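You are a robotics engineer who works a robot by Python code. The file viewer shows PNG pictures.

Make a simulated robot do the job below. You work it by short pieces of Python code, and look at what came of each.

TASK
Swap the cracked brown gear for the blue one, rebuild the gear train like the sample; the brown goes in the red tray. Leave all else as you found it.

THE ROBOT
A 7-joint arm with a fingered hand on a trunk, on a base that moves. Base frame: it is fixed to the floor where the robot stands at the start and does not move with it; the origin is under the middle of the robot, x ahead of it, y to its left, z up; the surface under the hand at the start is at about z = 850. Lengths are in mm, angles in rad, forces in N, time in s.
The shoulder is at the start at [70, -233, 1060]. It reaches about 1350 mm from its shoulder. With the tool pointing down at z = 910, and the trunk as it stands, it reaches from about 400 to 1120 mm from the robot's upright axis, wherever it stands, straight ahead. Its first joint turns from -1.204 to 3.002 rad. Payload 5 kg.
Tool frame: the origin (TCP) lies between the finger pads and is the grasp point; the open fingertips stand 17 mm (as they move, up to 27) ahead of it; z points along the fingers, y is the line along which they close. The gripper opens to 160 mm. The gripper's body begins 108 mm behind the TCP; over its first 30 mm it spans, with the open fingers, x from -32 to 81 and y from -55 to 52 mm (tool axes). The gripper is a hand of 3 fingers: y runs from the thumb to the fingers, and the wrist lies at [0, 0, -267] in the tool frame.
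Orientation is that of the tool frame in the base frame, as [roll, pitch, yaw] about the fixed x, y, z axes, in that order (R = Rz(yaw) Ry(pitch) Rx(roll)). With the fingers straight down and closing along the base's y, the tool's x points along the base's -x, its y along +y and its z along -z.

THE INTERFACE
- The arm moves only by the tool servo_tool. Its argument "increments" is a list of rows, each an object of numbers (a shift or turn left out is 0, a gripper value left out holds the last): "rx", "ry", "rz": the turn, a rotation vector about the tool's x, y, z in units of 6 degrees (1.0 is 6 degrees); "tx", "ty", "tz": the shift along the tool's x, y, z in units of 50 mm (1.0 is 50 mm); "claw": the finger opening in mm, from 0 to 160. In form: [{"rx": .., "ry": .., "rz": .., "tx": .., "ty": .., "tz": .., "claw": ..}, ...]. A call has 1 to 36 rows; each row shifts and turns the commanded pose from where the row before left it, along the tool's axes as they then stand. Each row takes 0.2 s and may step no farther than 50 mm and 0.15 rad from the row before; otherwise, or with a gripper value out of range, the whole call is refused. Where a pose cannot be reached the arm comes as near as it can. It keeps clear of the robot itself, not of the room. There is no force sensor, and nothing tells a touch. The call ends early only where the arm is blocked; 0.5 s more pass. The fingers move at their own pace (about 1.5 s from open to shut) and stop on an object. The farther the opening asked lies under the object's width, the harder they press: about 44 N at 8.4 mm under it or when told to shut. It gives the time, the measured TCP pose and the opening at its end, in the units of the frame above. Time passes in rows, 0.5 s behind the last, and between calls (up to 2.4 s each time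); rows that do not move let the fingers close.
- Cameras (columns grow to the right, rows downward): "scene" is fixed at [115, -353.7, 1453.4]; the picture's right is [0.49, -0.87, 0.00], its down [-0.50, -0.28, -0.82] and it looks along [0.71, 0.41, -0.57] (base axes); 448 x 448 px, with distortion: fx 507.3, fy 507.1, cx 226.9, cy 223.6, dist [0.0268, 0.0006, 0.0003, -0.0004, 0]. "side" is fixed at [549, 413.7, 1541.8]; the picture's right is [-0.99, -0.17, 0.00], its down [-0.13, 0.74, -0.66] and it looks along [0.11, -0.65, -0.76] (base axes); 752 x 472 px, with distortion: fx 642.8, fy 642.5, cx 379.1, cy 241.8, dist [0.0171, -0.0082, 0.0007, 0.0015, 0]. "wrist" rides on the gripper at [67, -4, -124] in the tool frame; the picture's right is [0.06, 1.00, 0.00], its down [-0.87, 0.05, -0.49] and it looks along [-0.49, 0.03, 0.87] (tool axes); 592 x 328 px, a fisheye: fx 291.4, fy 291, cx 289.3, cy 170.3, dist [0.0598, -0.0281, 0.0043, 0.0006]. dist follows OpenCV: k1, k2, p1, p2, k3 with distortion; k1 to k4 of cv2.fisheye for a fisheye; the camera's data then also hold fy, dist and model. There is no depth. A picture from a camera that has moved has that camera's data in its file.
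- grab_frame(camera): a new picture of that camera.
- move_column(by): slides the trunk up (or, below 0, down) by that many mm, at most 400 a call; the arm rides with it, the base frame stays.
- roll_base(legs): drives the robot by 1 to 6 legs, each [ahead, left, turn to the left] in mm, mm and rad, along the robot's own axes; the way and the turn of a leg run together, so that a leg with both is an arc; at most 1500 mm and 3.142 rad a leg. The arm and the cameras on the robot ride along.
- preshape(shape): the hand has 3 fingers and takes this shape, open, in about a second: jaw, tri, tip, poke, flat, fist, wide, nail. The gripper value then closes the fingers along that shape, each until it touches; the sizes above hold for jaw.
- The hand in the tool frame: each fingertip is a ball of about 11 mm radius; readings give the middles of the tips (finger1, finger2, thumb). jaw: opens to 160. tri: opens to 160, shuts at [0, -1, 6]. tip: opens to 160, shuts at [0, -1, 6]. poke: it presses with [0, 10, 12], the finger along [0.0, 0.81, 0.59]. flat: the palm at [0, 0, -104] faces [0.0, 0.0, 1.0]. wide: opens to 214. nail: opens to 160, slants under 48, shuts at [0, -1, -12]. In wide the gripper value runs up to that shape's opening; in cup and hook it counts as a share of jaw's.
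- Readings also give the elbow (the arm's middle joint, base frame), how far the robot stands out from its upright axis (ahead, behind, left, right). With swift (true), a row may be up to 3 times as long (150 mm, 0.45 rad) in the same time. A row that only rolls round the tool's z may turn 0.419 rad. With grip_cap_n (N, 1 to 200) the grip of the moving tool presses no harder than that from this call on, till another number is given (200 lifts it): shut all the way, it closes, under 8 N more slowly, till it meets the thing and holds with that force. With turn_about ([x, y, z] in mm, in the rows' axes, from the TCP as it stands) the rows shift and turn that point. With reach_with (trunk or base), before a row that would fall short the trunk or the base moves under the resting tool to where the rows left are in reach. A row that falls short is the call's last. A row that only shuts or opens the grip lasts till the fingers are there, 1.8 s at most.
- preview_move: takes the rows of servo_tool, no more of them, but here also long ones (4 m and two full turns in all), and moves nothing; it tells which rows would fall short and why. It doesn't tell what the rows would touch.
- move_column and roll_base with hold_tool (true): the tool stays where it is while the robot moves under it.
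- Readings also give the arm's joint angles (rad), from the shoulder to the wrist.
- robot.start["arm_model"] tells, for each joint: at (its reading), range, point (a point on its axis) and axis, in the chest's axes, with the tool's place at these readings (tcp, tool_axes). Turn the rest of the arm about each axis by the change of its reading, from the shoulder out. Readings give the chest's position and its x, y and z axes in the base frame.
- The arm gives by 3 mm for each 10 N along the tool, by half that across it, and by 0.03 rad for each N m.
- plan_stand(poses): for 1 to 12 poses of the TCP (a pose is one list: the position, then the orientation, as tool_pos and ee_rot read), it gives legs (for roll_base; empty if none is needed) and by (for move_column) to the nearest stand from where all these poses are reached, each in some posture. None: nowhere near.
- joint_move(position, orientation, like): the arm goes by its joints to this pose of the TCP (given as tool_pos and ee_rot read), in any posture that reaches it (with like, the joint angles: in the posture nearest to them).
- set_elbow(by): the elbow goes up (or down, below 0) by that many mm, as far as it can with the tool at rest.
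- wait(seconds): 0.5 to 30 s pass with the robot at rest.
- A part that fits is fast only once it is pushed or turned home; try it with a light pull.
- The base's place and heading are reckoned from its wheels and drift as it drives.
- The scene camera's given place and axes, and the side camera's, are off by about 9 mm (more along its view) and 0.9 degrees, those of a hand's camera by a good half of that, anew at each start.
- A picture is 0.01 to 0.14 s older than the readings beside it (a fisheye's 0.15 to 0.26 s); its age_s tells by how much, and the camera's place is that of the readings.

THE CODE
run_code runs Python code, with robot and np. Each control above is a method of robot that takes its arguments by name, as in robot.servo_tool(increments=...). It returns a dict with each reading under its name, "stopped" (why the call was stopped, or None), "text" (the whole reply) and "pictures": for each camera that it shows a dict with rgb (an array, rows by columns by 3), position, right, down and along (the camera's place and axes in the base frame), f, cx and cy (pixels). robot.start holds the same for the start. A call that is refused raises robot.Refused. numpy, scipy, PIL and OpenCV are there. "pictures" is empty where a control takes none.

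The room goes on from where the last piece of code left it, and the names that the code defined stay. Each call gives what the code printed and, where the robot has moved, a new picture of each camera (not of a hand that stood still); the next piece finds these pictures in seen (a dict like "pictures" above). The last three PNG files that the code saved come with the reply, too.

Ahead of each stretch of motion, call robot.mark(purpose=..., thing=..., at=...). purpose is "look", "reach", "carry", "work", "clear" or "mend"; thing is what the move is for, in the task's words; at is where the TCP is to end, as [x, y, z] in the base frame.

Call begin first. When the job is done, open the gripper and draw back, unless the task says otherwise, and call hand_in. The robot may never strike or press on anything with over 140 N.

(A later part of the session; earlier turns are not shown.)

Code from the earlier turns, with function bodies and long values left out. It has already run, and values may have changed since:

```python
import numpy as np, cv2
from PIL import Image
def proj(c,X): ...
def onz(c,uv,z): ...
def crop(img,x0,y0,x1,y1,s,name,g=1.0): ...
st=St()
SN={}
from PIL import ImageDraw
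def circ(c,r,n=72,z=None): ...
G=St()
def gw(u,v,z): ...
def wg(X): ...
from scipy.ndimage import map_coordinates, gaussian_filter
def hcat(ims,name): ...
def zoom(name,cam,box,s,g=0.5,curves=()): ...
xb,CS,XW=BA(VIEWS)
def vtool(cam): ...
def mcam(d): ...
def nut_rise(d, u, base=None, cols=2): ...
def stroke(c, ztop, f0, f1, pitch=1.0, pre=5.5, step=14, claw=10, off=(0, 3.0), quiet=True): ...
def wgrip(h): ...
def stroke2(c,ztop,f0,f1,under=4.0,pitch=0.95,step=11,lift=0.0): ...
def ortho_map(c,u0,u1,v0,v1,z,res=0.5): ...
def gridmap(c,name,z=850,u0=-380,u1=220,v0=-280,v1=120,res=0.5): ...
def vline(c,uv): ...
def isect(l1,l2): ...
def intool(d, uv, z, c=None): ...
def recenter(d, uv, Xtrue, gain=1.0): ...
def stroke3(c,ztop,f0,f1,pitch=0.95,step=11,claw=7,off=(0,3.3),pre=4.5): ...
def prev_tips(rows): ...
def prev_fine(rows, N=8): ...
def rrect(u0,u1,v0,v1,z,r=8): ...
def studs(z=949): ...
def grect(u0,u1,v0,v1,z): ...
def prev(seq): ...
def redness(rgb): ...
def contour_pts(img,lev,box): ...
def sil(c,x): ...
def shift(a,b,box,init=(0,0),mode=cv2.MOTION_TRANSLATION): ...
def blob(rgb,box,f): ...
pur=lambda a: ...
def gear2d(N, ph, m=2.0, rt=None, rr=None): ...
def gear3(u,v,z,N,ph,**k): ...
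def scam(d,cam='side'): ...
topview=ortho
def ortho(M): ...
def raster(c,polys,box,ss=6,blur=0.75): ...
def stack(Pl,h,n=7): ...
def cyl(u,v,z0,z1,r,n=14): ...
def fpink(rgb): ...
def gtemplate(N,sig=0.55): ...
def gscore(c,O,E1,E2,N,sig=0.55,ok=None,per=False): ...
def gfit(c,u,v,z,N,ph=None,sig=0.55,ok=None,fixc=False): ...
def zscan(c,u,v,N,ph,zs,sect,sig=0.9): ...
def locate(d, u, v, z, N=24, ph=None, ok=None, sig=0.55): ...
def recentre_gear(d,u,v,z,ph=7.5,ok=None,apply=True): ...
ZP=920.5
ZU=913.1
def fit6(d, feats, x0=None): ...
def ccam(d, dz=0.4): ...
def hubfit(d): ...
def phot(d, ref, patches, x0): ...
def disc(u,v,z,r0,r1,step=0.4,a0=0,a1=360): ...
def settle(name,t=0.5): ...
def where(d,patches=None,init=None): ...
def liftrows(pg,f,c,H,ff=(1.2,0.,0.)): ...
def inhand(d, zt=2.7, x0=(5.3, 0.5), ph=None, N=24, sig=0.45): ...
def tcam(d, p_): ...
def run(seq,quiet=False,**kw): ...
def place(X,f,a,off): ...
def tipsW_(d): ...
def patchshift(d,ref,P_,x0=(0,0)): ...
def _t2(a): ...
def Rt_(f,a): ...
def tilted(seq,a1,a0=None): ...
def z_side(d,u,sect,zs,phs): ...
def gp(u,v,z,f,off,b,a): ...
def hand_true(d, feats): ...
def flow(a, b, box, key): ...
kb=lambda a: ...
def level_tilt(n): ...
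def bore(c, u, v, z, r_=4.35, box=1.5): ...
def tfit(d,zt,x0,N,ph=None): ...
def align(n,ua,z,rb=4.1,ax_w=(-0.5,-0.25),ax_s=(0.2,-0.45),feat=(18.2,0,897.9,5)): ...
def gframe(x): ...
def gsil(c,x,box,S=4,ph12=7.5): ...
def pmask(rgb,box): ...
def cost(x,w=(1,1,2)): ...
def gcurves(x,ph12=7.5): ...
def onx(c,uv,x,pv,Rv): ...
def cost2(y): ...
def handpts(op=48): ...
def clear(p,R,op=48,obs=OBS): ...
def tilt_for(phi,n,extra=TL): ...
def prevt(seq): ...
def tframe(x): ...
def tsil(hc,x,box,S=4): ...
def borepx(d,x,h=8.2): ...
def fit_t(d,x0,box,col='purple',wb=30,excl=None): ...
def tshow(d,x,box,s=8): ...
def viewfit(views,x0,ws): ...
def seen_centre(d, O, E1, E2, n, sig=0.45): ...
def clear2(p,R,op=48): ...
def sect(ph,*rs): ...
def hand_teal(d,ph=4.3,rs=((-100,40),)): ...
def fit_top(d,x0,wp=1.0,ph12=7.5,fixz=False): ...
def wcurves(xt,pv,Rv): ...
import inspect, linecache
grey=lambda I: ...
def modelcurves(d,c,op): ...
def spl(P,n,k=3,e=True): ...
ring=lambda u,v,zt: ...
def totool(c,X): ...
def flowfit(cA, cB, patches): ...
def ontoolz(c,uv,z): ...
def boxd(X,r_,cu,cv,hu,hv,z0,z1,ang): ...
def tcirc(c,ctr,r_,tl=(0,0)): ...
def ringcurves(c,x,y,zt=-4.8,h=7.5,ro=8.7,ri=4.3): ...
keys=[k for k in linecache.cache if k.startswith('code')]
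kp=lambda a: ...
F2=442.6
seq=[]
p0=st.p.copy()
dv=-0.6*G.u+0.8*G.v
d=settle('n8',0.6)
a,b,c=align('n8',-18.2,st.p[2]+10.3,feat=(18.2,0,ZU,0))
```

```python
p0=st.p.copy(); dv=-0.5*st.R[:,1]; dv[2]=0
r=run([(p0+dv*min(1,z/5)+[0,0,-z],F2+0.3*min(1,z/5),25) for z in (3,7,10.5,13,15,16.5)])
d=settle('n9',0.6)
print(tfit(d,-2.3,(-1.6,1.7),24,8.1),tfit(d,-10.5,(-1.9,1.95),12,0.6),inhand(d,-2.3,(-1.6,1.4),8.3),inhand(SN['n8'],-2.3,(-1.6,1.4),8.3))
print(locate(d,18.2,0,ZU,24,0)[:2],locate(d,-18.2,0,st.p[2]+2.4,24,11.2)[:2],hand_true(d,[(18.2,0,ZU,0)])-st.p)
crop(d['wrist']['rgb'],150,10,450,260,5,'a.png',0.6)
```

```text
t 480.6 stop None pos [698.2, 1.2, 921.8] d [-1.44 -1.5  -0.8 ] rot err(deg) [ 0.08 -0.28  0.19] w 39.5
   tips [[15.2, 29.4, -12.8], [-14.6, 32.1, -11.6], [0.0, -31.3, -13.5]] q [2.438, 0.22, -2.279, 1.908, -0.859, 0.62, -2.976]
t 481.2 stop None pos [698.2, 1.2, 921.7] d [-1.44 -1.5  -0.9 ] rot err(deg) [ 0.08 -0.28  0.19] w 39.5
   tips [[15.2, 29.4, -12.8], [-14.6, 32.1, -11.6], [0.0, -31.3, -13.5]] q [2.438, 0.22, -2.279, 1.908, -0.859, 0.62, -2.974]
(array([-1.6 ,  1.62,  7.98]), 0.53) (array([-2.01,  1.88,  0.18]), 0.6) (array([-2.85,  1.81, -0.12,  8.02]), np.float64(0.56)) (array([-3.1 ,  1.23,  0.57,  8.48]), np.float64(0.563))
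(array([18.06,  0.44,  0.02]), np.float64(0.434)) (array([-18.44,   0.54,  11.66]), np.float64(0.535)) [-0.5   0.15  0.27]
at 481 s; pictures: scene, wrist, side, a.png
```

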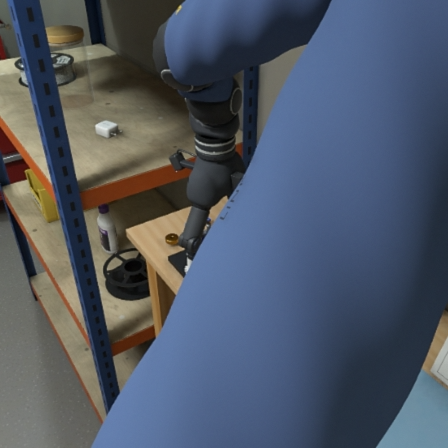

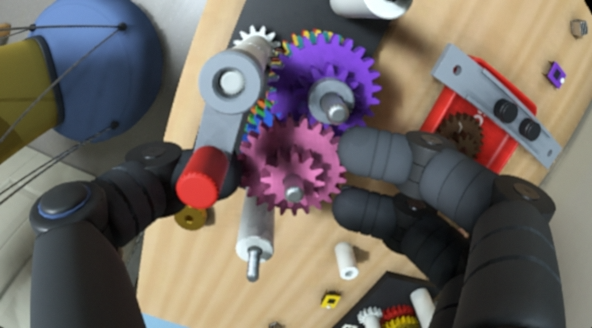

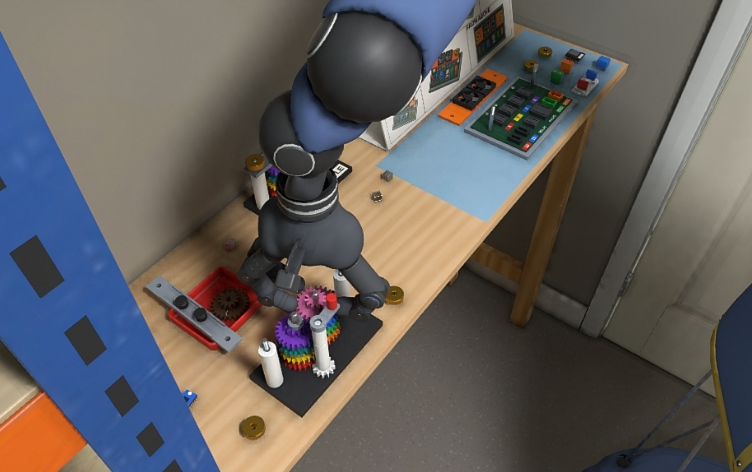

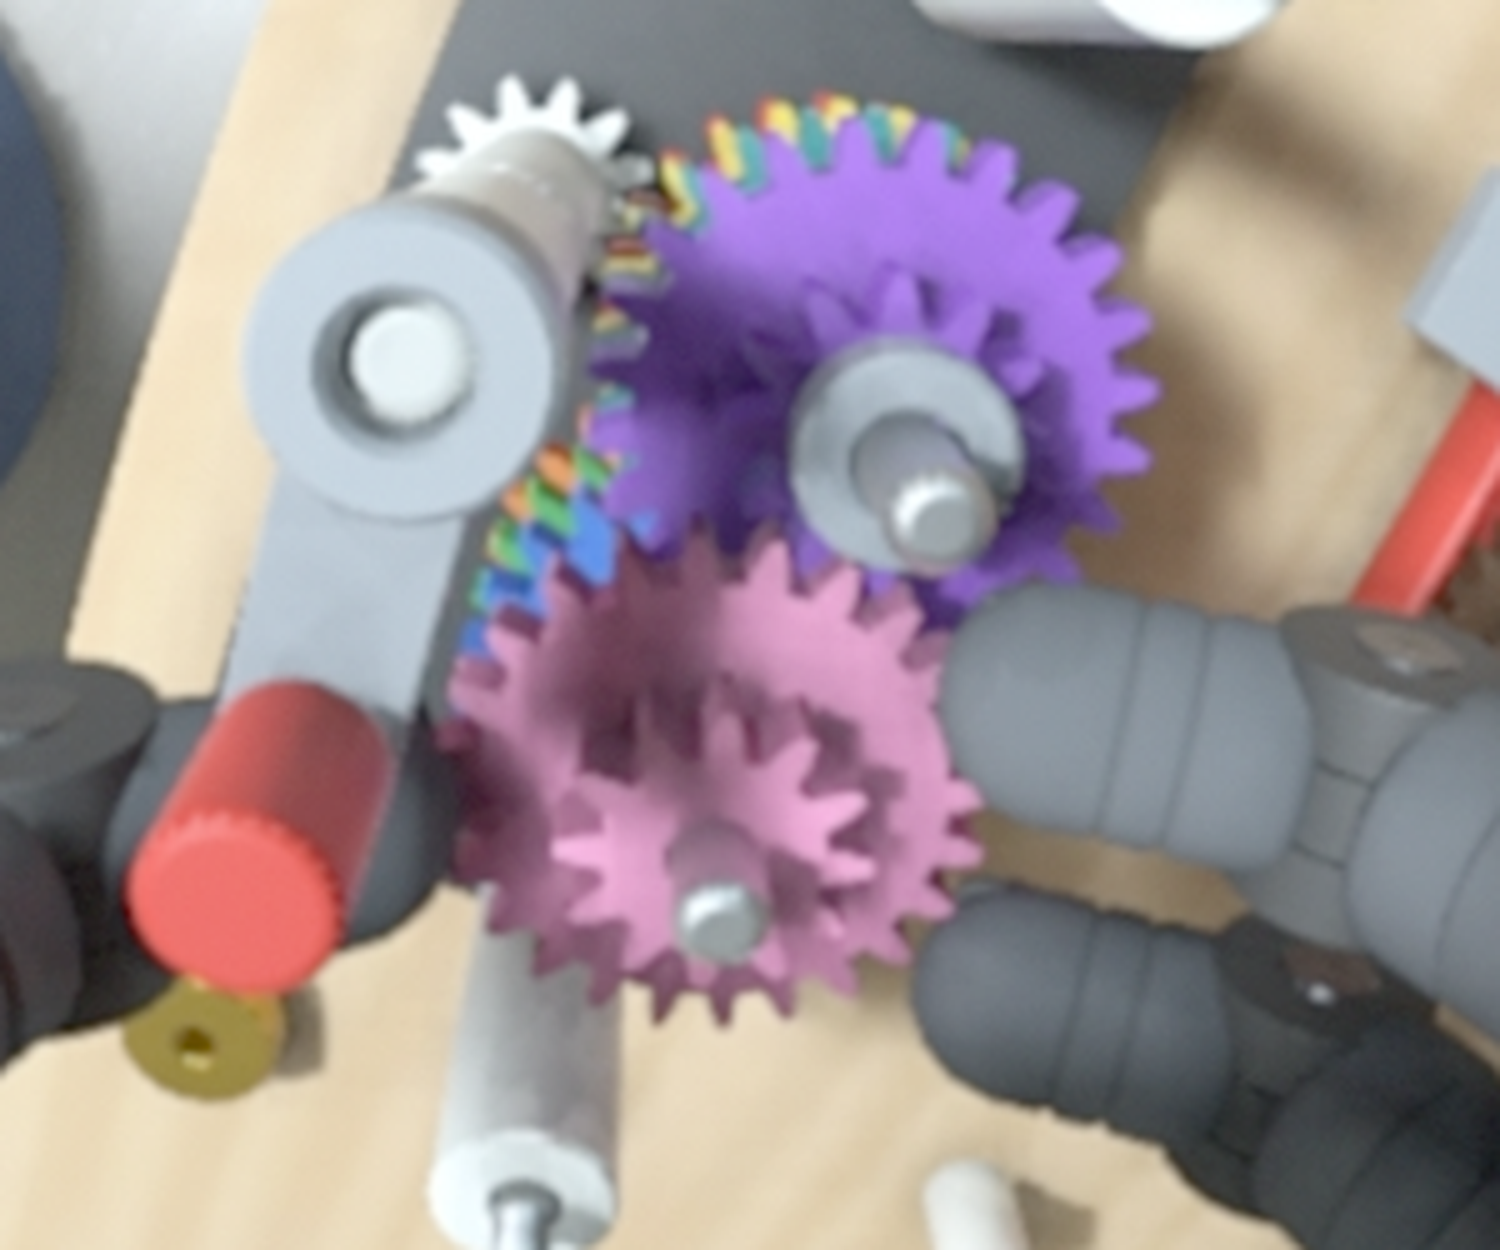

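```python
p0=st.p.copy(); f_=st.phi
r=run([(p0+[0,0,-z],f_,25) for z in (2,3.5,4.5)],quiet=True)
p0=st.p.copy()
robot.mark(purpose='clear',thing='pink gear (seated on its axle)',at=list(map(float,p0+[0,0,65])))
r=run([(p0,f_,47)],grip_cap_n=200)
d=settle('o0',0.5)
print(locate(d,-18.2,0,ZP,24,11.4)[:3],locate(d,-18.2,0,ZP+8.2,12,19)[:3],locate(d,18.2,0,ZU,24,0)[:2])
crop(d['wrist']['rgb'],150,10,450,260,5,'a.png',0.6)
crop(d['side']['rgb'],250,240,400,380,7,'b.png',0.7)
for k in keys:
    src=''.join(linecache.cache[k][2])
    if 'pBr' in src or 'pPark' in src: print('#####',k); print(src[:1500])
```

```text
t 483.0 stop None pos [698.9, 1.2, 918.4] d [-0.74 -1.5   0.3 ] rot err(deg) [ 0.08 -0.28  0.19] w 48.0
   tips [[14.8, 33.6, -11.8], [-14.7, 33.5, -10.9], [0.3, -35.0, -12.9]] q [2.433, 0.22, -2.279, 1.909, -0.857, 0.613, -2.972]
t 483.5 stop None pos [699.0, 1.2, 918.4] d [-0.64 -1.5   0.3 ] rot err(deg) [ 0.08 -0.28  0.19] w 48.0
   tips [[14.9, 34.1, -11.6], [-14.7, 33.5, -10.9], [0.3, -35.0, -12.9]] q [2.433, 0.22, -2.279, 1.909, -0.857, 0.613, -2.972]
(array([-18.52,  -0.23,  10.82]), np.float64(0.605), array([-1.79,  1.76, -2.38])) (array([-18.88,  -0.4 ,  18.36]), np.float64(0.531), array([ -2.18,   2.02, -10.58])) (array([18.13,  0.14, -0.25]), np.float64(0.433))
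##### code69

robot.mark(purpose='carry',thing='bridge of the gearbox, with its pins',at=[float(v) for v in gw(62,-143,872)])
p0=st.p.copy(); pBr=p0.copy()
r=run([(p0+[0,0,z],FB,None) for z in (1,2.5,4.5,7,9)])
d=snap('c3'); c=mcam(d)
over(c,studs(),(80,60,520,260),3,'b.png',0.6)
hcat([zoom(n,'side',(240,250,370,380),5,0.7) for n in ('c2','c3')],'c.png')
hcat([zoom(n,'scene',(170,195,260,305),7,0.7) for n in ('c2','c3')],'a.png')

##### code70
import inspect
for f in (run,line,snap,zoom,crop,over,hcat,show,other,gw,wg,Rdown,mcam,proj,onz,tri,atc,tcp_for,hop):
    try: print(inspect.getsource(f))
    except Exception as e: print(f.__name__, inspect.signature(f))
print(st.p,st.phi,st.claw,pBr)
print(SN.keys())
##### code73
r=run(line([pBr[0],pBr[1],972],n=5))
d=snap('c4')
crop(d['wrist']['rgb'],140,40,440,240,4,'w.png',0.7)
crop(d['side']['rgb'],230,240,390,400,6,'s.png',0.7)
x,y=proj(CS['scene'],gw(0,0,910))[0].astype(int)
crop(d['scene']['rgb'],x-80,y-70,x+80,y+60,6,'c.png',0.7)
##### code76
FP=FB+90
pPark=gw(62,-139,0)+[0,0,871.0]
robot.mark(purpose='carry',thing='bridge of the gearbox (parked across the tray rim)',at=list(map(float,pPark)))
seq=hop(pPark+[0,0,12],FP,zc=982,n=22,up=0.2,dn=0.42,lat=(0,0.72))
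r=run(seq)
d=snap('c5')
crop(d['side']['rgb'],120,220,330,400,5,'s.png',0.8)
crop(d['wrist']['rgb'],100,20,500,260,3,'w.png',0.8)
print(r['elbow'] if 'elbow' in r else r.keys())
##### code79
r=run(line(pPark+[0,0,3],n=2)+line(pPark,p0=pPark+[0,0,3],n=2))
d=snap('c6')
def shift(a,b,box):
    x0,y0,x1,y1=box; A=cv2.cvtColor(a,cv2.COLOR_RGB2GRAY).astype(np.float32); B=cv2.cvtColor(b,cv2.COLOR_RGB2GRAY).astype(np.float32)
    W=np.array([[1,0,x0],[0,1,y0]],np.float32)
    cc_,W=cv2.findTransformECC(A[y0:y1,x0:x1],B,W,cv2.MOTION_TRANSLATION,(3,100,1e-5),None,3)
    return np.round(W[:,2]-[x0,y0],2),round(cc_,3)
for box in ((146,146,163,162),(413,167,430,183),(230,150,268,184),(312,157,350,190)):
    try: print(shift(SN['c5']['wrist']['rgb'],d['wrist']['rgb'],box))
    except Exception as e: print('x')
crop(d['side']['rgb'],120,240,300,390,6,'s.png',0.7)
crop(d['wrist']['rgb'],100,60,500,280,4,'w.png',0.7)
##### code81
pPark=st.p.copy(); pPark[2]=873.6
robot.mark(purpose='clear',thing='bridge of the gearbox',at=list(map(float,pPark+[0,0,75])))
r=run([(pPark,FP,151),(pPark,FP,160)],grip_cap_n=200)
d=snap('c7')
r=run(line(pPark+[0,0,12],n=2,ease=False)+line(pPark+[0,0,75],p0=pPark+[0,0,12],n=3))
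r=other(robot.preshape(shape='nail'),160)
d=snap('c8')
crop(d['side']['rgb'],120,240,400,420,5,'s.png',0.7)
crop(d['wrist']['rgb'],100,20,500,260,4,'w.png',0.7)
at 484 s; pictures: scene, wrist, side, a.png, b.png
```

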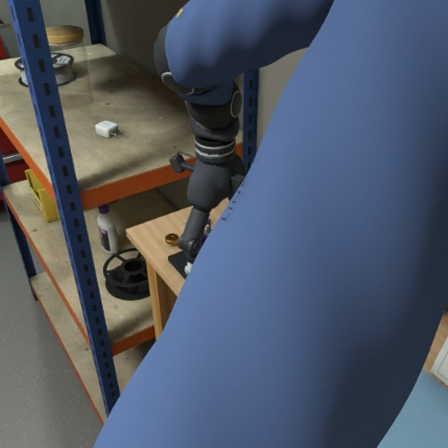

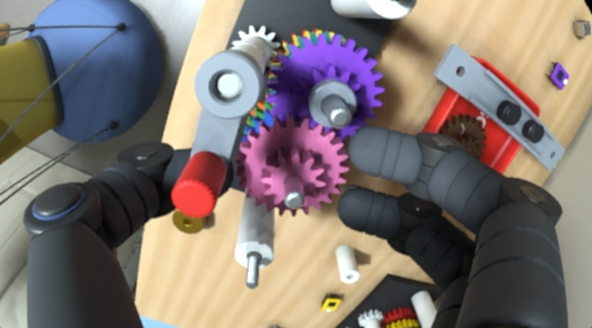

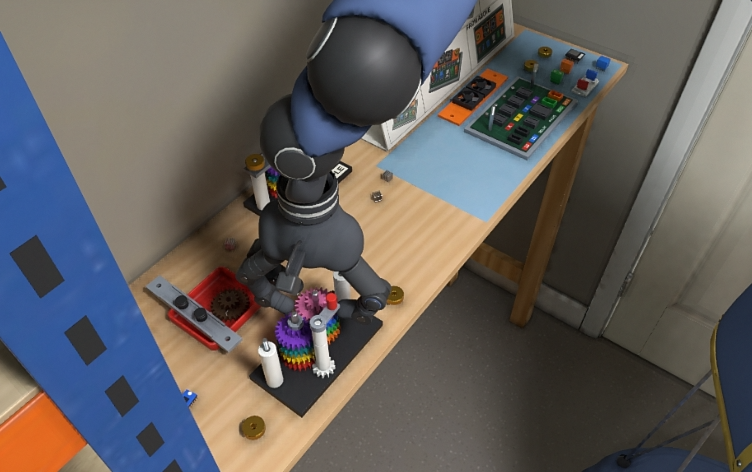

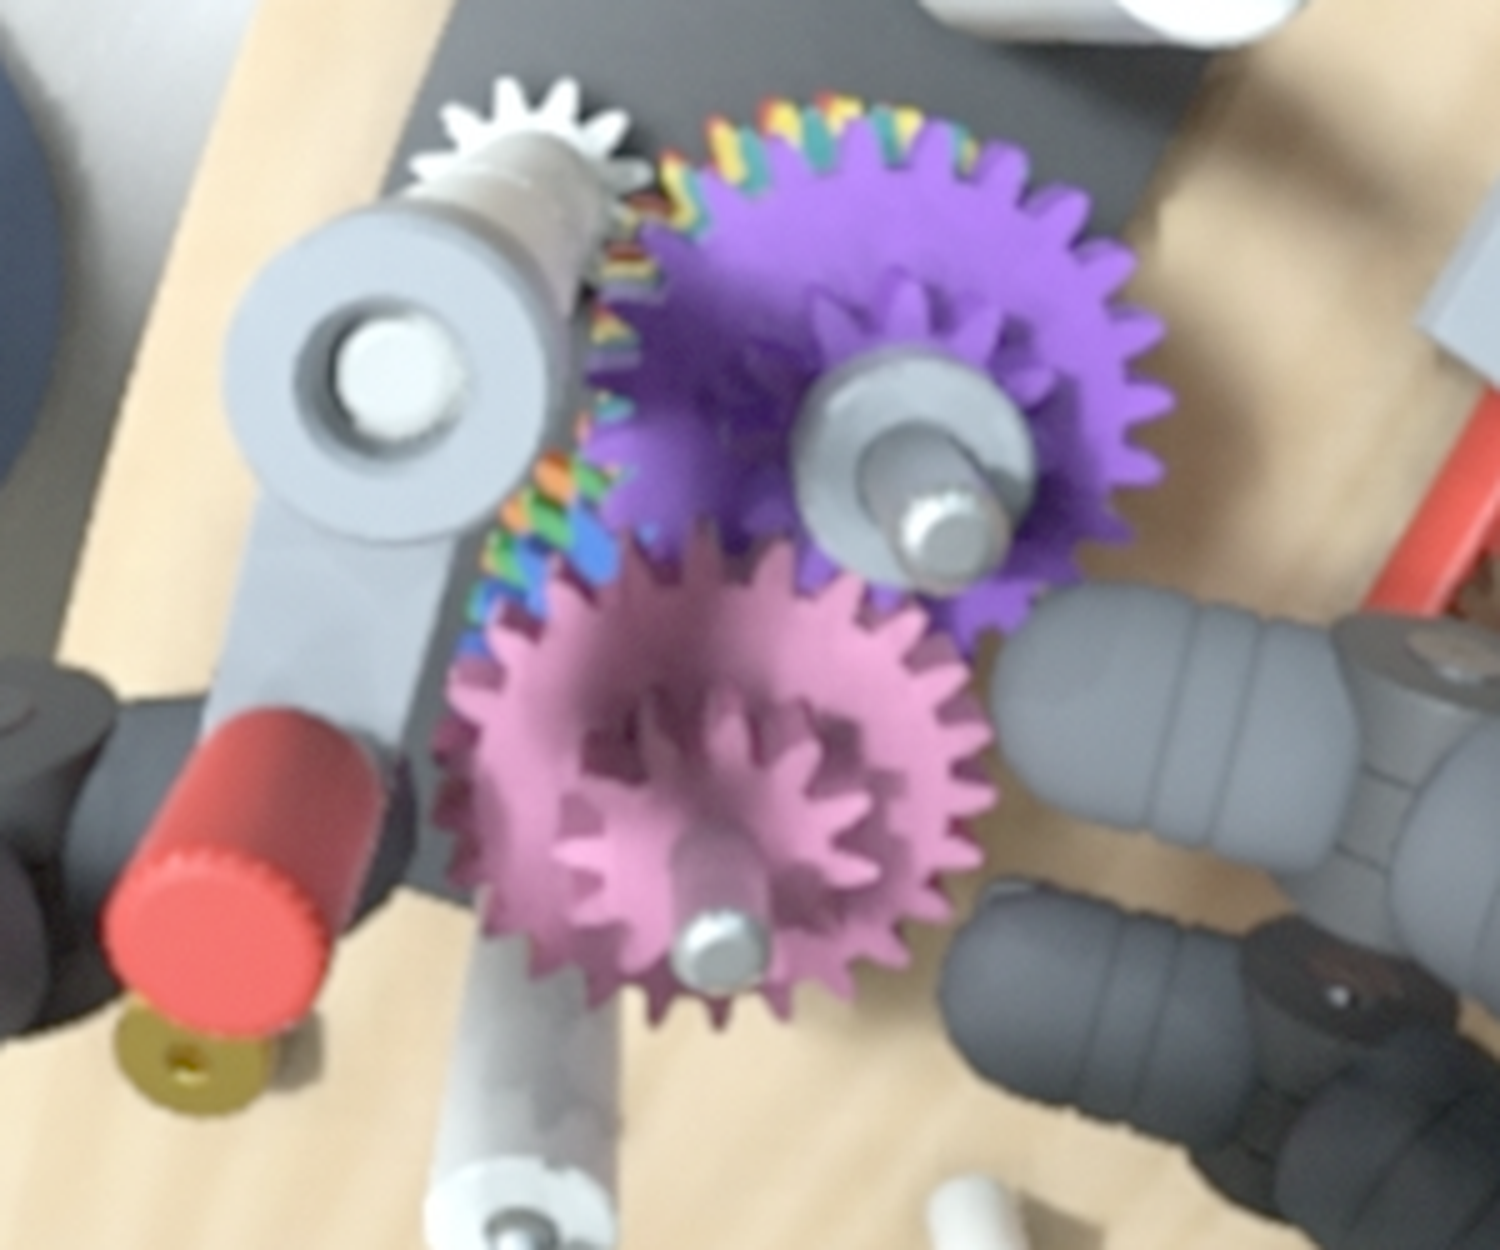

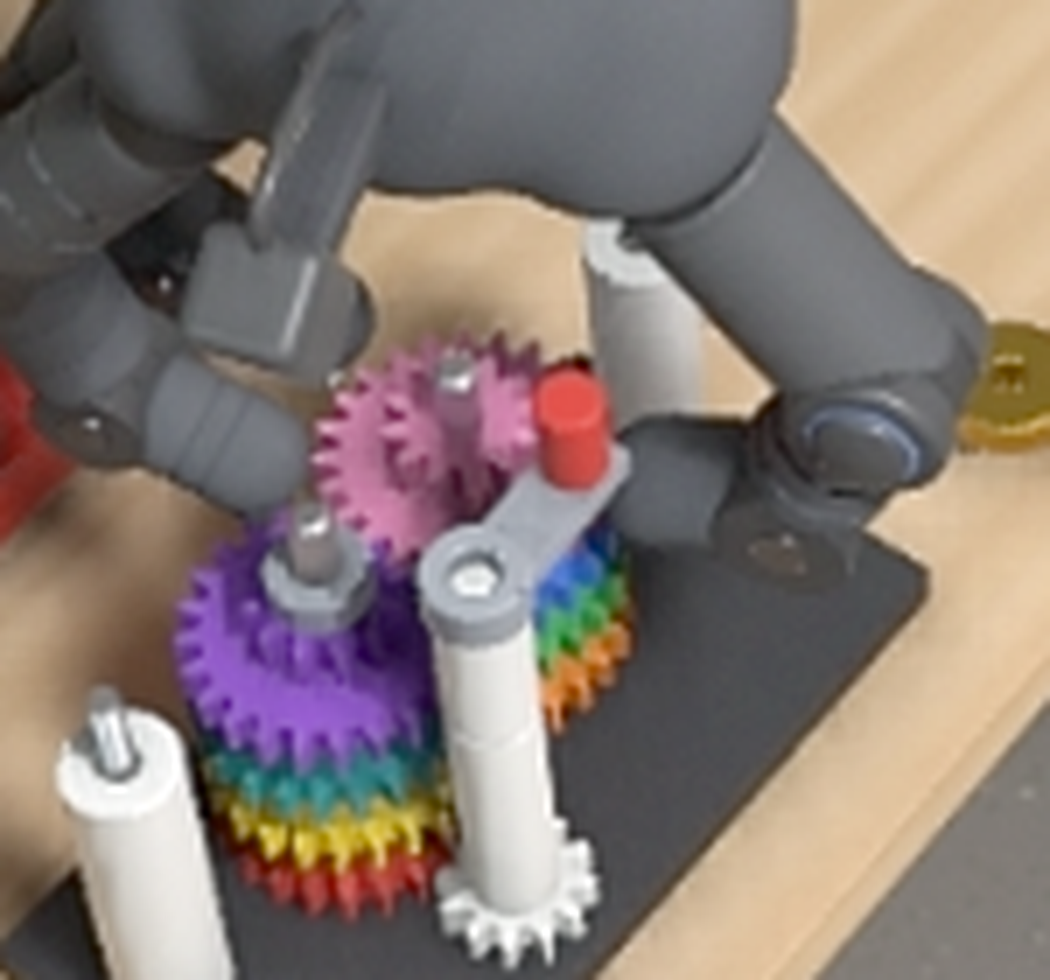

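```python
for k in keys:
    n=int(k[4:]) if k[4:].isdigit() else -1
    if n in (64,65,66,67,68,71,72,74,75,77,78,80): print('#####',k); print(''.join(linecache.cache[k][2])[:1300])
for n in ['c0','c1','c2','c3','c4','c5','c6','c7']:
    if n in SN:
        x=SN[n]; print(n,round(x['cmd'][2],1),np.round(wg(x['cmd'][0]),1),np.round(wg(vtool(mcam(x))[0]),1),x['r']['width'],x['r']['fingertips'])
ims=[Image.fromarray((255*(SN[n]['wrist']['rgb']/255.)**0.7).astype(np.uint8)).resize((888,492),Image.LANCZOS) for n in ('c1','c2','c4','c6')]
o=Image.new('RGB',(1776,984))
for i,im in enumerate(ims): o.paste(im,((i%2)*888,(i//2)*492))
o.save('a.png')
```

```text
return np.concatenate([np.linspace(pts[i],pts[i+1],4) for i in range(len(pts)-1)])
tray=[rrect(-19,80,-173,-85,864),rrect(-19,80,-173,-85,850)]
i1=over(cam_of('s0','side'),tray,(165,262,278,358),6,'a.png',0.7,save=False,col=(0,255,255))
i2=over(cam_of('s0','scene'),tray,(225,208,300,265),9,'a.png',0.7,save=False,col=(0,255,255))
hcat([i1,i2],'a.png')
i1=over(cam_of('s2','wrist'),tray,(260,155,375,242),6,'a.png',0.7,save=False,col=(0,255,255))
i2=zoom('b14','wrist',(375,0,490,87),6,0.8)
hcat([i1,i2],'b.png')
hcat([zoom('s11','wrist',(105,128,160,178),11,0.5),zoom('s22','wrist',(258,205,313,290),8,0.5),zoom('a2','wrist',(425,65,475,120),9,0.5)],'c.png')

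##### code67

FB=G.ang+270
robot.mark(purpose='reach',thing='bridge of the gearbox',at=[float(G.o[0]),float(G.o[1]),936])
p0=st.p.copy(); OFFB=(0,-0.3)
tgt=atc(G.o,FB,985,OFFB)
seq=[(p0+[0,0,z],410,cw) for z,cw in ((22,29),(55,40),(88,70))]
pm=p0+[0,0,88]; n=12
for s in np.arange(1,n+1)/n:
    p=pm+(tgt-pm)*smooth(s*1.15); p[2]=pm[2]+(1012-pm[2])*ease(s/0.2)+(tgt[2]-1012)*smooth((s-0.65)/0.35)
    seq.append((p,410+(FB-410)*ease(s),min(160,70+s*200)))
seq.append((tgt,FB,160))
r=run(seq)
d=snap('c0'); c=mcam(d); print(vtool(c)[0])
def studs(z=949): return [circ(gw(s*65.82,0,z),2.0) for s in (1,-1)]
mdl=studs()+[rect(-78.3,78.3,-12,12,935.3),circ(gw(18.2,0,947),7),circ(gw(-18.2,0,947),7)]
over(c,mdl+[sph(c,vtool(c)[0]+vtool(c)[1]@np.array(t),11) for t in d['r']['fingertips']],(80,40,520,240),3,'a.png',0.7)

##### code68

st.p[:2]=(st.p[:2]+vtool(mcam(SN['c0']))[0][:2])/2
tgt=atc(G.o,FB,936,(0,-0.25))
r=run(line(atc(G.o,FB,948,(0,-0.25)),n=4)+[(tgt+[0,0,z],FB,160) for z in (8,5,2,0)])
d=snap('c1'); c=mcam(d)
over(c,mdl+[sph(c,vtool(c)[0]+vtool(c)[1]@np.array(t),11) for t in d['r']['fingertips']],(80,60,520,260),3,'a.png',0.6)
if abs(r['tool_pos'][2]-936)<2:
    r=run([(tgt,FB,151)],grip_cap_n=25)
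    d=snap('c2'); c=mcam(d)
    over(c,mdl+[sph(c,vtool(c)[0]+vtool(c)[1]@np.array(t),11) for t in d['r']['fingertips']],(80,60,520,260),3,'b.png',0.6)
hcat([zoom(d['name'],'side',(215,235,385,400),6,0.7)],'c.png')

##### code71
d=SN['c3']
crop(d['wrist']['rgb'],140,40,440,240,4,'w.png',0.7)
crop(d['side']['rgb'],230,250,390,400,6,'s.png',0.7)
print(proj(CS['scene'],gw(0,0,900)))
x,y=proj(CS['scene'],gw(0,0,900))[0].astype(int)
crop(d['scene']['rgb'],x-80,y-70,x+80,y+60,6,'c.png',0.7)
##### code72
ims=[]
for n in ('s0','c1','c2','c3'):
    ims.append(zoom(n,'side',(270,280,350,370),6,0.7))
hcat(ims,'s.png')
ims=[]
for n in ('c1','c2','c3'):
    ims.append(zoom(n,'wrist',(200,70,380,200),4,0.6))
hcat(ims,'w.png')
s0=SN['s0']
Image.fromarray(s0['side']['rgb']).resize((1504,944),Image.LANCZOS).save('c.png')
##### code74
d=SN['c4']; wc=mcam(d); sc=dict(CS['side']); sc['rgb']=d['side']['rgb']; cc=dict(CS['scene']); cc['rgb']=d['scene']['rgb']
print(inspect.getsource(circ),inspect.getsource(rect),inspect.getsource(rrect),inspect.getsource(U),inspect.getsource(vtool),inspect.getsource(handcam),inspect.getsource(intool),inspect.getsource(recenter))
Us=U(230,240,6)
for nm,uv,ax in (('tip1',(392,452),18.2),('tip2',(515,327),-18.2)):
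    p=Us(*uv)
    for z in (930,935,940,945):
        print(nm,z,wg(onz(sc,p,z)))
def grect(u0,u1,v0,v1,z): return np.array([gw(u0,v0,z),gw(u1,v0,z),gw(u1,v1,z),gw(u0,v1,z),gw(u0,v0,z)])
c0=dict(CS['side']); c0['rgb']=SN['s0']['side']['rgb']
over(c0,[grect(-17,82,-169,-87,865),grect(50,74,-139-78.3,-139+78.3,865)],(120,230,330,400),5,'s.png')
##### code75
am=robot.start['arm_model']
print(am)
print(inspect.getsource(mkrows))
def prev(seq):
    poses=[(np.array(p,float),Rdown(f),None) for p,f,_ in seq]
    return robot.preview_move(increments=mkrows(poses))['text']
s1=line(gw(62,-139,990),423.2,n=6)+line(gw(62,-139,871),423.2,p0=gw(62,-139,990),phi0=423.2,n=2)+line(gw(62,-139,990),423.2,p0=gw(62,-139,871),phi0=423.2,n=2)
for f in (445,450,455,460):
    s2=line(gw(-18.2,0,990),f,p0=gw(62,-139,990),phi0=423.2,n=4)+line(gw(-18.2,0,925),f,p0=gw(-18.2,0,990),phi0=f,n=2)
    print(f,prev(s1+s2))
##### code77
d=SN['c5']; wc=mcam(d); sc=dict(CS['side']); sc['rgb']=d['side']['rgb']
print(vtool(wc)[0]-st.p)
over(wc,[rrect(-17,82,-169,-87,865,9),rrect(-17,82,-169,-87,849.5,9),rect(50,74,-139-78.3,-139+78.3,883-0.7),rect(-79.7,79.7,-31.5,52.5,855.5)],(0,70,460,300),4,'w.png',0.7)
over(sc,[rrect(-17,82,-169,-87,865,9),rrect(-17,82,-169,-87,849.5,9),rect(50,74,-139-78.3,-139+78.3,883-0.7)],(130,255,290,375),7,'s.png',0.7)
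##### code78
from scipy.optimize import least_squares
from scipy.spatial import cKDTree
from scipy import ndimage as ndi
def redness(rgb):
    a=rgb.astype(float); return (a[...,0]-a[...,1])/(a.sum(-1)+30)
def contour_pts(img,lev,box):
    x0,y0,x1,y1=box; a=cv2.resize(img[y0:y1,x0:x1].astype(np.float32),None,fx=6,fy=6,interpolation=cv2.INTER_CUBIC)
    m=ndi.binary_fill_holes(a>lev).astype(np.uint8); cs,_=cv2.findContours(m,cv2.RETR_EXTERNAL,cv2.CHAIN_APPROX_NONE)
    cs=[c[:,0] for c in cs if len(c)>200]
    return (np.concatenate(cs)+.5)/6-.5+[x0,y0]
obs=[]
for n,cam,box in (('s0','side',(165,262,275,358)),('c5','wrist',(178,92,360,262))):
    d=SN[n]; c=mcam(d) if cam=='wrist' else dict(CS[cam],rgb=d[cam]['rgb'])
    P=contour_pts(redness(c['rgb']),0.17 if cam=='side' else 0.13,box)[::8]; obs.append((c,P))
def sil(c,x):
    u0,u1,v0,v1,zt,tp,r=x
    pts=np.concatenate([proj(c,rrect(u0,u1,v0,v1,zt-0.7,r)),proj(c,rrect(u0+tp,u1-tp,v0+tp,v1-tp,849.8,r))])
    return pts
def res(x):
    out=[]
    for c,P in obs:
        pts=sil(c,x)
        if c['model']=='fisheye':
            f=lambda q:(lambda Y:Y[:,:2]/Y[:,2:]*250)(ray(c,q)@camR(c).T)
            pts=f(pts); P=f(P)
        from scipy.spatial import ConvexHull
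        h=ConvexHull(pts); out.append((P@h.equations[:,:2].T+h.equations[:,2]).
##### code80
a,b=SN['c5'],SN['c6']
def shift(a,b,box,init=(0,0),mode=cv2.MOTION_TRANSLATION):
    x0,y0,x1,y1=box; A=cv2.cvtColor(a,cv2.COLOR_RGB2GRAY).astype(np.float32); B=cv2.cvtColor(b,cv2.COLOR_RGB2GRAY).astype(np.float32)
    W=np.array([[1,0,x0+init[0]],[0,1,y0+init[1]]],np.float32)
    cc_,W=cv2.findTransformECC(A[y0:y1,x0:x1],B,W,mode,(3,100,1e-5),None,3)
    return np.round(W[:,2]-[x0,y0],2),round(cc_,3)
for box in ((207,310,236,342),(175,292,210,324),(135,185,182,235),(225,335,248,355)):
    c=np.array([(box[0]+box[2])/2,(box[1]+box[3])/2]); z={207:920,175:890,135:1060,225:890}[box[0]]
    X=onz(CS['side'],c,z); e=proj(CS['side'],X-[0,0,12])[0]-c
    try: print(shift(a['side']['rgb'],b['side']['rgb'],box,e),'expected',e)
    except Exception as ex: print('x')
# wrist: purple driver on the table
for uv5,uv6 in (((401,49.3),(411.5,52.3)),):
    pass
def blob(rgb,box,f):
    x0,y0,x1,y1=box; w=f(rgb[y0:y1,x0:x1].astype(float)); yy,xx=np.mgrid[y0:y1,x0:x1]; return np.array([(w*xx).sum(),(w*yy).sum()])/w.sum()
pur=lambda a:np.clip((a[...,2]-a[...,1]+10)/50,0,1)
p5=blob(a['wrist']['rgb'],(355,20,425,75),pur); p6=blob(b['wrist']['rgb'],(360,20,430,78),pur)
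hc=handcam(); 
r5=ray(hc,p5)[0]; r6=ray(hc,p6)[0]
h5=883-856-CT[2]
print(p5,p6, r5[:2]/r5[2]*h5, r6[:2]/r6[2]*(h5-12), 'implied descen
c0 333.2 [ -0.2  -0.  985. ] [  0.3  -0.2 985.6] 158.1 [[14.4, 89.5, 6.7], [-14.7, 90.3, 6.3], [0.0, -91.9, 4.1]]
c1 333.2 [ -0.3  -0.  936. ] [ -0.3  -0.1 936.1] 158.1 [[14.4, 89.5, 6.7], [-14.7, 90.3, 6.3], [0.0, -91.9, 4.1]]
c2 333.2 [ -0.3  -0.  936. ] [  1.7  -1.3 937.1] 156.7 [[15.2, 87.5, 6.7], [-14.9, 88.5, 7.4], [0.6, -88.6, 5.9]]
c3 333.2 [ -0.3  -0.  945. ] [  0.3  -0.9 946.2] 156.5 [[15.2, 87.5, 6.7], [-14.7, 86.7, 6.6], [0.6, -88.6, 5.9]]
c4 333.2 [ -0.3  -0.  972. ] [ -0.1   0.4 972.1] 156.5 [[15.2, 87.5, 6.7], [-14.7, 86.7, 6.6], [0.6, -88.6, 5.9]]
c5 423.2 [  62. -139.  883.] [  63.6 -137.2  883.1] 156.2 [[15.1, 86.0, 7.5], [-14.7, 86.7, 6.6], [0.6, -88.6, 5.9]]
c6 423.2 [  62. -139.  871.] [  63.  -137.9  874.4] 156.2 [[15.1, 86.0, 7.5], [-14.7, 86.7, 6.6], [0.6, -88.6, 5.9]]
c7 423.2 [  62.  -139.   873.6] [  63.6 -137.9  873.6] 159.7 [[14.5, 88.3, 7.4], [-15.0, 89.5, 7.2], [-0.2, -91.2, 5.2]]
at 484 s; pictures: a.png
```

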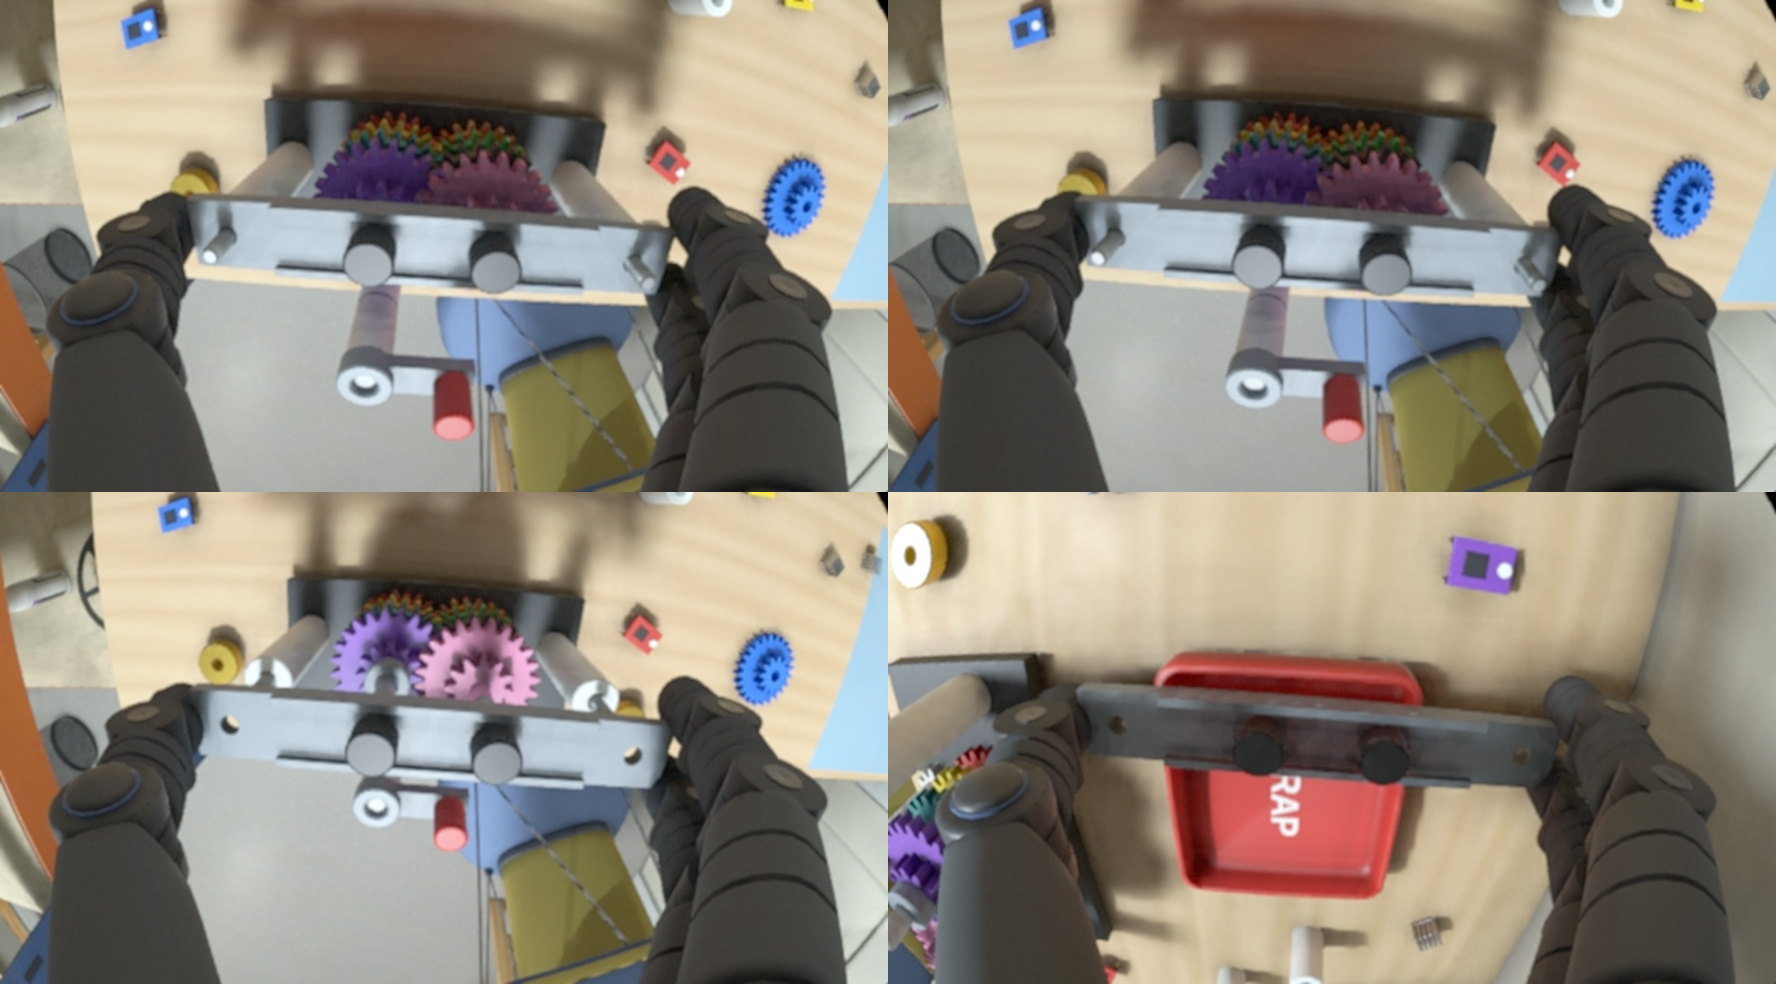

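```python
def hole_tri(u,v,snaps):
    out=[]
    for z in (869,871,873,875):
        row=[]
        s0=onz(CS['side'],proj(CS['side'],gw(u,v,870.5)),z); g=wg(s0)[0] if np.ndim(wg(s0))>1 else wg(s0)
        row.append(bore(scam(SN['n3']),g[0],g[1],z,3.0,2)[0])
        for n,feat in snaps:
            dd=SN[n]; cc=tcam(dd,hand_true(dd,[feat])); row.append(bore(cc,g[0],g[1],z,3.0,4)[0])
        print(z,[list(x) for x in np.round(row,1)])
sn=[(n,(18.2,0,ZU,0)) for n in ('n7','n9','o0')]
hole_tri(62.3,-80.5,sn+[('m0',(18.2,0,ZU,0))]); hole_tri(57.8,-212.7,sn)
# bridge in the hand when it was held
for n in ('c4','c5','c6'):
    cc=mcam(SN[n]); 
    print(n,[np.round(ontoolz(cc,uv,1.0),1) for uv in ((229/1.5,(722-492)/1.5),(633/1.5,(754-492)/1.5))])
cc=tcam(SN['n7'],hand_true(SN['n7'],[(18.2,0,ZU,0)]))
hcat([topview(cc,60,-146,100,871,0.22,0.7,[circ(gw(62.3,-80.5,871),3.2),circ(gw(57.8,-212.7,871),3.2)]),topview(scam(SN['n3']),60,-146,100,871,0.22,0.7,[circ(gw(62.3,-80.5,871),3.2),circ(gw(57.8,-212.7,871),3.2)])],'a.png')
```

```text
869 [[np.float64(61.6), np.float64(-81.5)], [np.float64(62.8), np.float64(-81.4)], [np.float64(63.2), np.float64(-82.1)], [np.float64(62.9), np.float64(-82.0)], [np.float64(62.1), np.float64(-80.0)]]
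871 [[np.float64(62.3), np.float64(-80.3)], [np.float64(62.6), np.float64(-80.3)], [np.float64(62.9), np.float64(-80.8)], [np.float64(62.6), np.float64(-80.7)], [np.float64(62.7), np.float64(-79.8)]]
873 [[np.float64(63.0), np.float64(-79.1)], [np.float64(62.4), np.float64(-79.2)], [np.float64(62.6), np.float64(-79.4)], [np.float64(62.3), np.float64(-79.3)], [np.float64(62.5), np.float64(-79.3)]]
875 [[np.float64(63.6), np.float64(-77.9)], [np.float64(62.1), np.float64(-78.1)], [np.float64(62.3), np.float64(-78.1)], [np.float64(62.0), np.float64(-78.0)], [np.float64(62.6), np.float64(-78.9)]]
869 [[np.float64(57.2), np.float64(-213.9)], [np.float64(58.7), np.float64(-214.9)], [np.float64(59.2), np.float64(-216.7)], [np.float64(58.6), np.float64(-216.1)]]
871 [[np.float64(57.9), np.float64(-212.4)], [np.float64(58.5), np.float64(-212.4)], [np.float64(58.9), np.float64(-213.8)], [np.float64(58.4), np.float64(-213.2)]]
873 [[np.float64(58.6), np.float64(-210.8)], [np.float64(58.3), np.float64(-210.0)], [np.float64(58.7), np.float64(-210.8)], [np.float64(58.1), np.float64(-210.2)]]
875 [[np.float64(59.2), np.float64(-209.2)], [np.float64(58.1), np.float64(-207.5)], [np.float64(58.4), np.float64(-207.9)], [np.float64(57.9), np.float64(-207.2)]]
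c4 [array([  1.7, -64.6,   1. ]), array([-1.3, 66.6,  1. ])]
c5 [array([  1.7, -64.6,   1. ]), array([-1.3, 66.6,  1. ])]
c6 [array([  1.7, -64.6,   1. ]), array([-1.3, 66.6,  1. ])]
at 484 s; pictures: a.png
```

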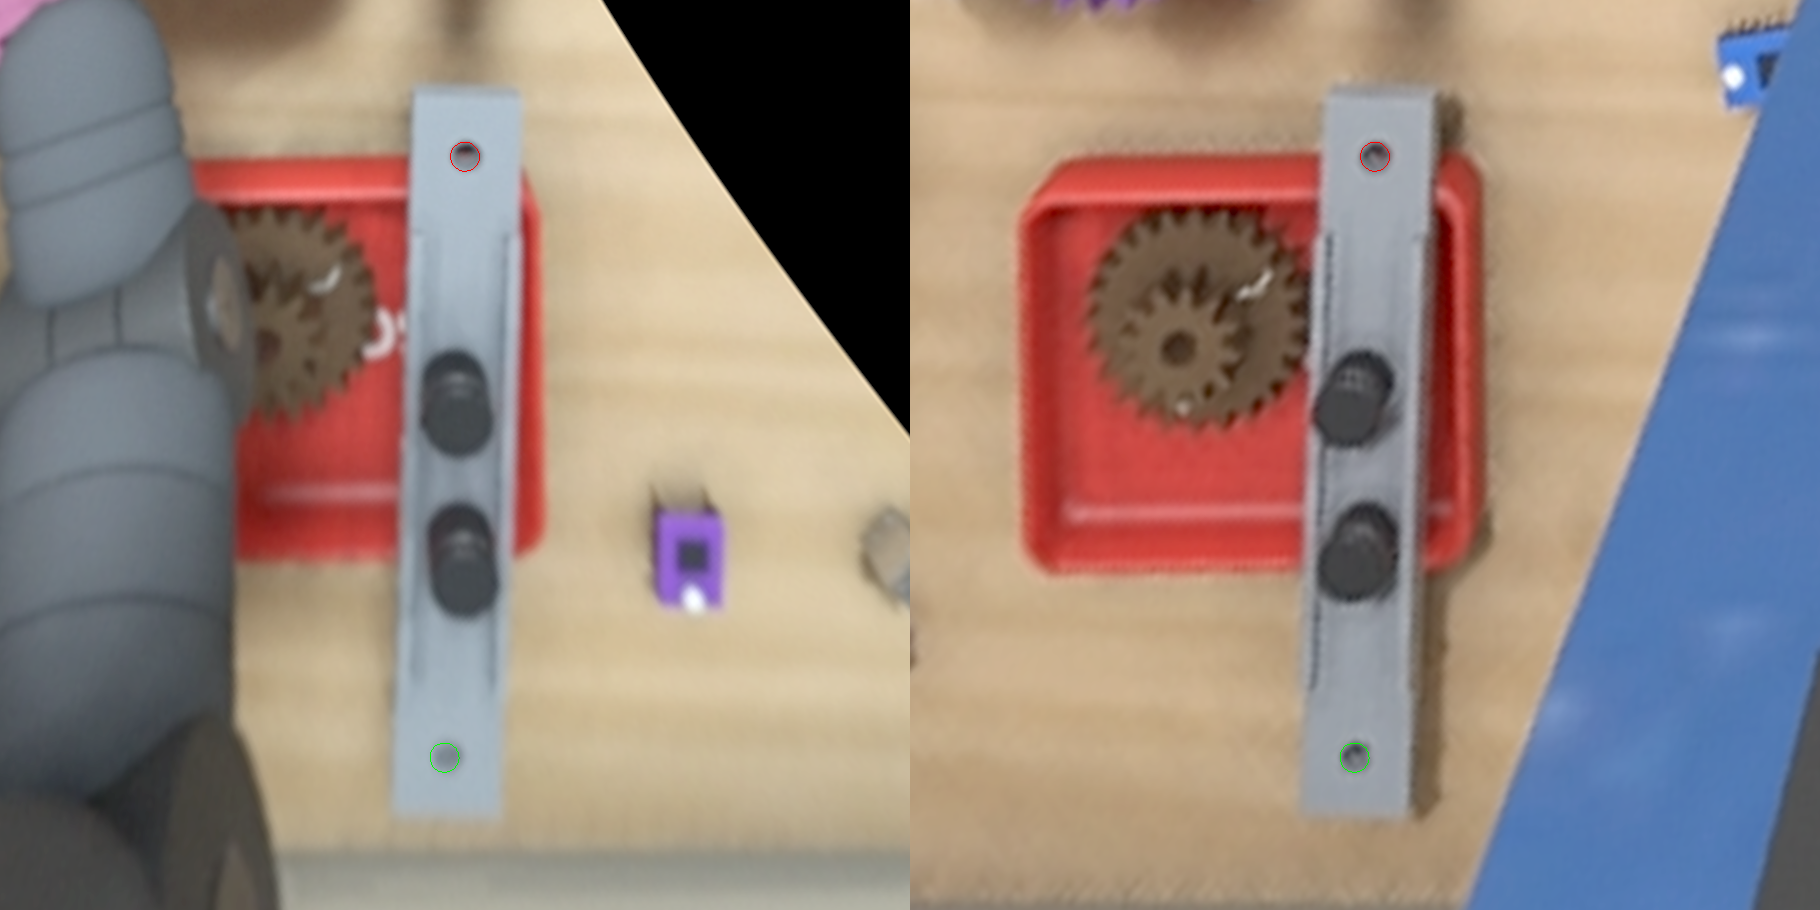

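```python
def bridgeview(c,A,B,z,zc,res=0.08,hl=40,hw=18,g=0.5):
    # picture rectified on the caps' top plane, in the bridge's own axes
    A=np.array(A,float);B=np.array(B,float); o=(A+B)/2; e1=(A-B)/np.linalg.norm(A-B); e2=np.cross([0,0,1.],e1)
    xs=np.arange(-hl,hl,res); ys=np.arange(hw,-hw,-res); XX,YY=np.meshgrid(xs,ys)
    P=o+XX.reshape(-1,1)*e1+YY.reshape(-1,1)*e2+[0,0,zc]; q=proj(c,P)
    I=np.stack([map_coordinates(c['rgb'][...,k].astype(float),[q[:,1],q[:,0]],order=3) for k in range(3)],1).reshape(len(ys),len(xs),3)
    im=Image.fromarray((255*(np.clip(I,0,255)/255)**g).astype(np.uint8)); dr=ImageDraw.Draw(im)
    for s in (1,-1):
        for r_ in (7.5,):
            x=(s*18.2+hl)/res; y=hw/res; dr.ellipse([x-r_/res,y-r_/res,x+r_/res,y+r_/res],outline=(255,0,0))
    return im
def holes_in(dd,z):
    cc=mcam(dd); p,R=vtool(cc); out=[]
    for t in ((1.7,-64.6,1),(-1.3,66.6,1)):
        X=p+R@np.array(t); g=wg(X); b,_=bore(cc,g[0],g[1],X[2],3.0,2.5); out.append(gw(*b,X[2]))
    return cc,out
ims=[]
for n in ('c4','c6'):
    cc,(A,B)=holes_in(SN[n],0); print(n,wg(A),wg(B),np.linalg.norm(A-B)); ims.append(bridgeview(cc,A,B,0,12,0.09))
A,B=gw(62.6,-79.7,872),gw(58.3,-211.4,872)
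ims.append(bridgeview(tcam(SN['n7'],hand_true(SN['n7'],[(18.2,0,ZU,0)])),A,B,0,12,0.09)); ims.append(bridgeview(scam(SN['n3']),A,B,0,12,0.09))
ims.append(bridgeview(scam(SN['s0']),gw(65.82,0,935.3),gw(-65.82,0,935.3),0,12,0.09))
c2=mcam(SN['m2']); ims.append(bridgeview(c2,A,B,0,12,0.09))
w,h=ims[0].size; o=Image.new('RGB',(2*w,3*h))
for i,im in enumerate(ims): o.paste(im,((i%2)*w,(i//2)*h))
o.save('a.png')
hcat([zoom('m2','wrist',(500,45,592,165),8,0.5),zoom('m6','wrist',(490,55,592,175),8,0.5)],'b.png')
```

```text
c4 [ 65.31   0.51 971.11] [-67.25   2.9  971.17] 132.58155623150512
c6 [ 63.69 -72.74 873.3 ] [  60.08 -204.23  873.59] 131.5398617762357
at 484 s; pictures: a.png, b.png
```

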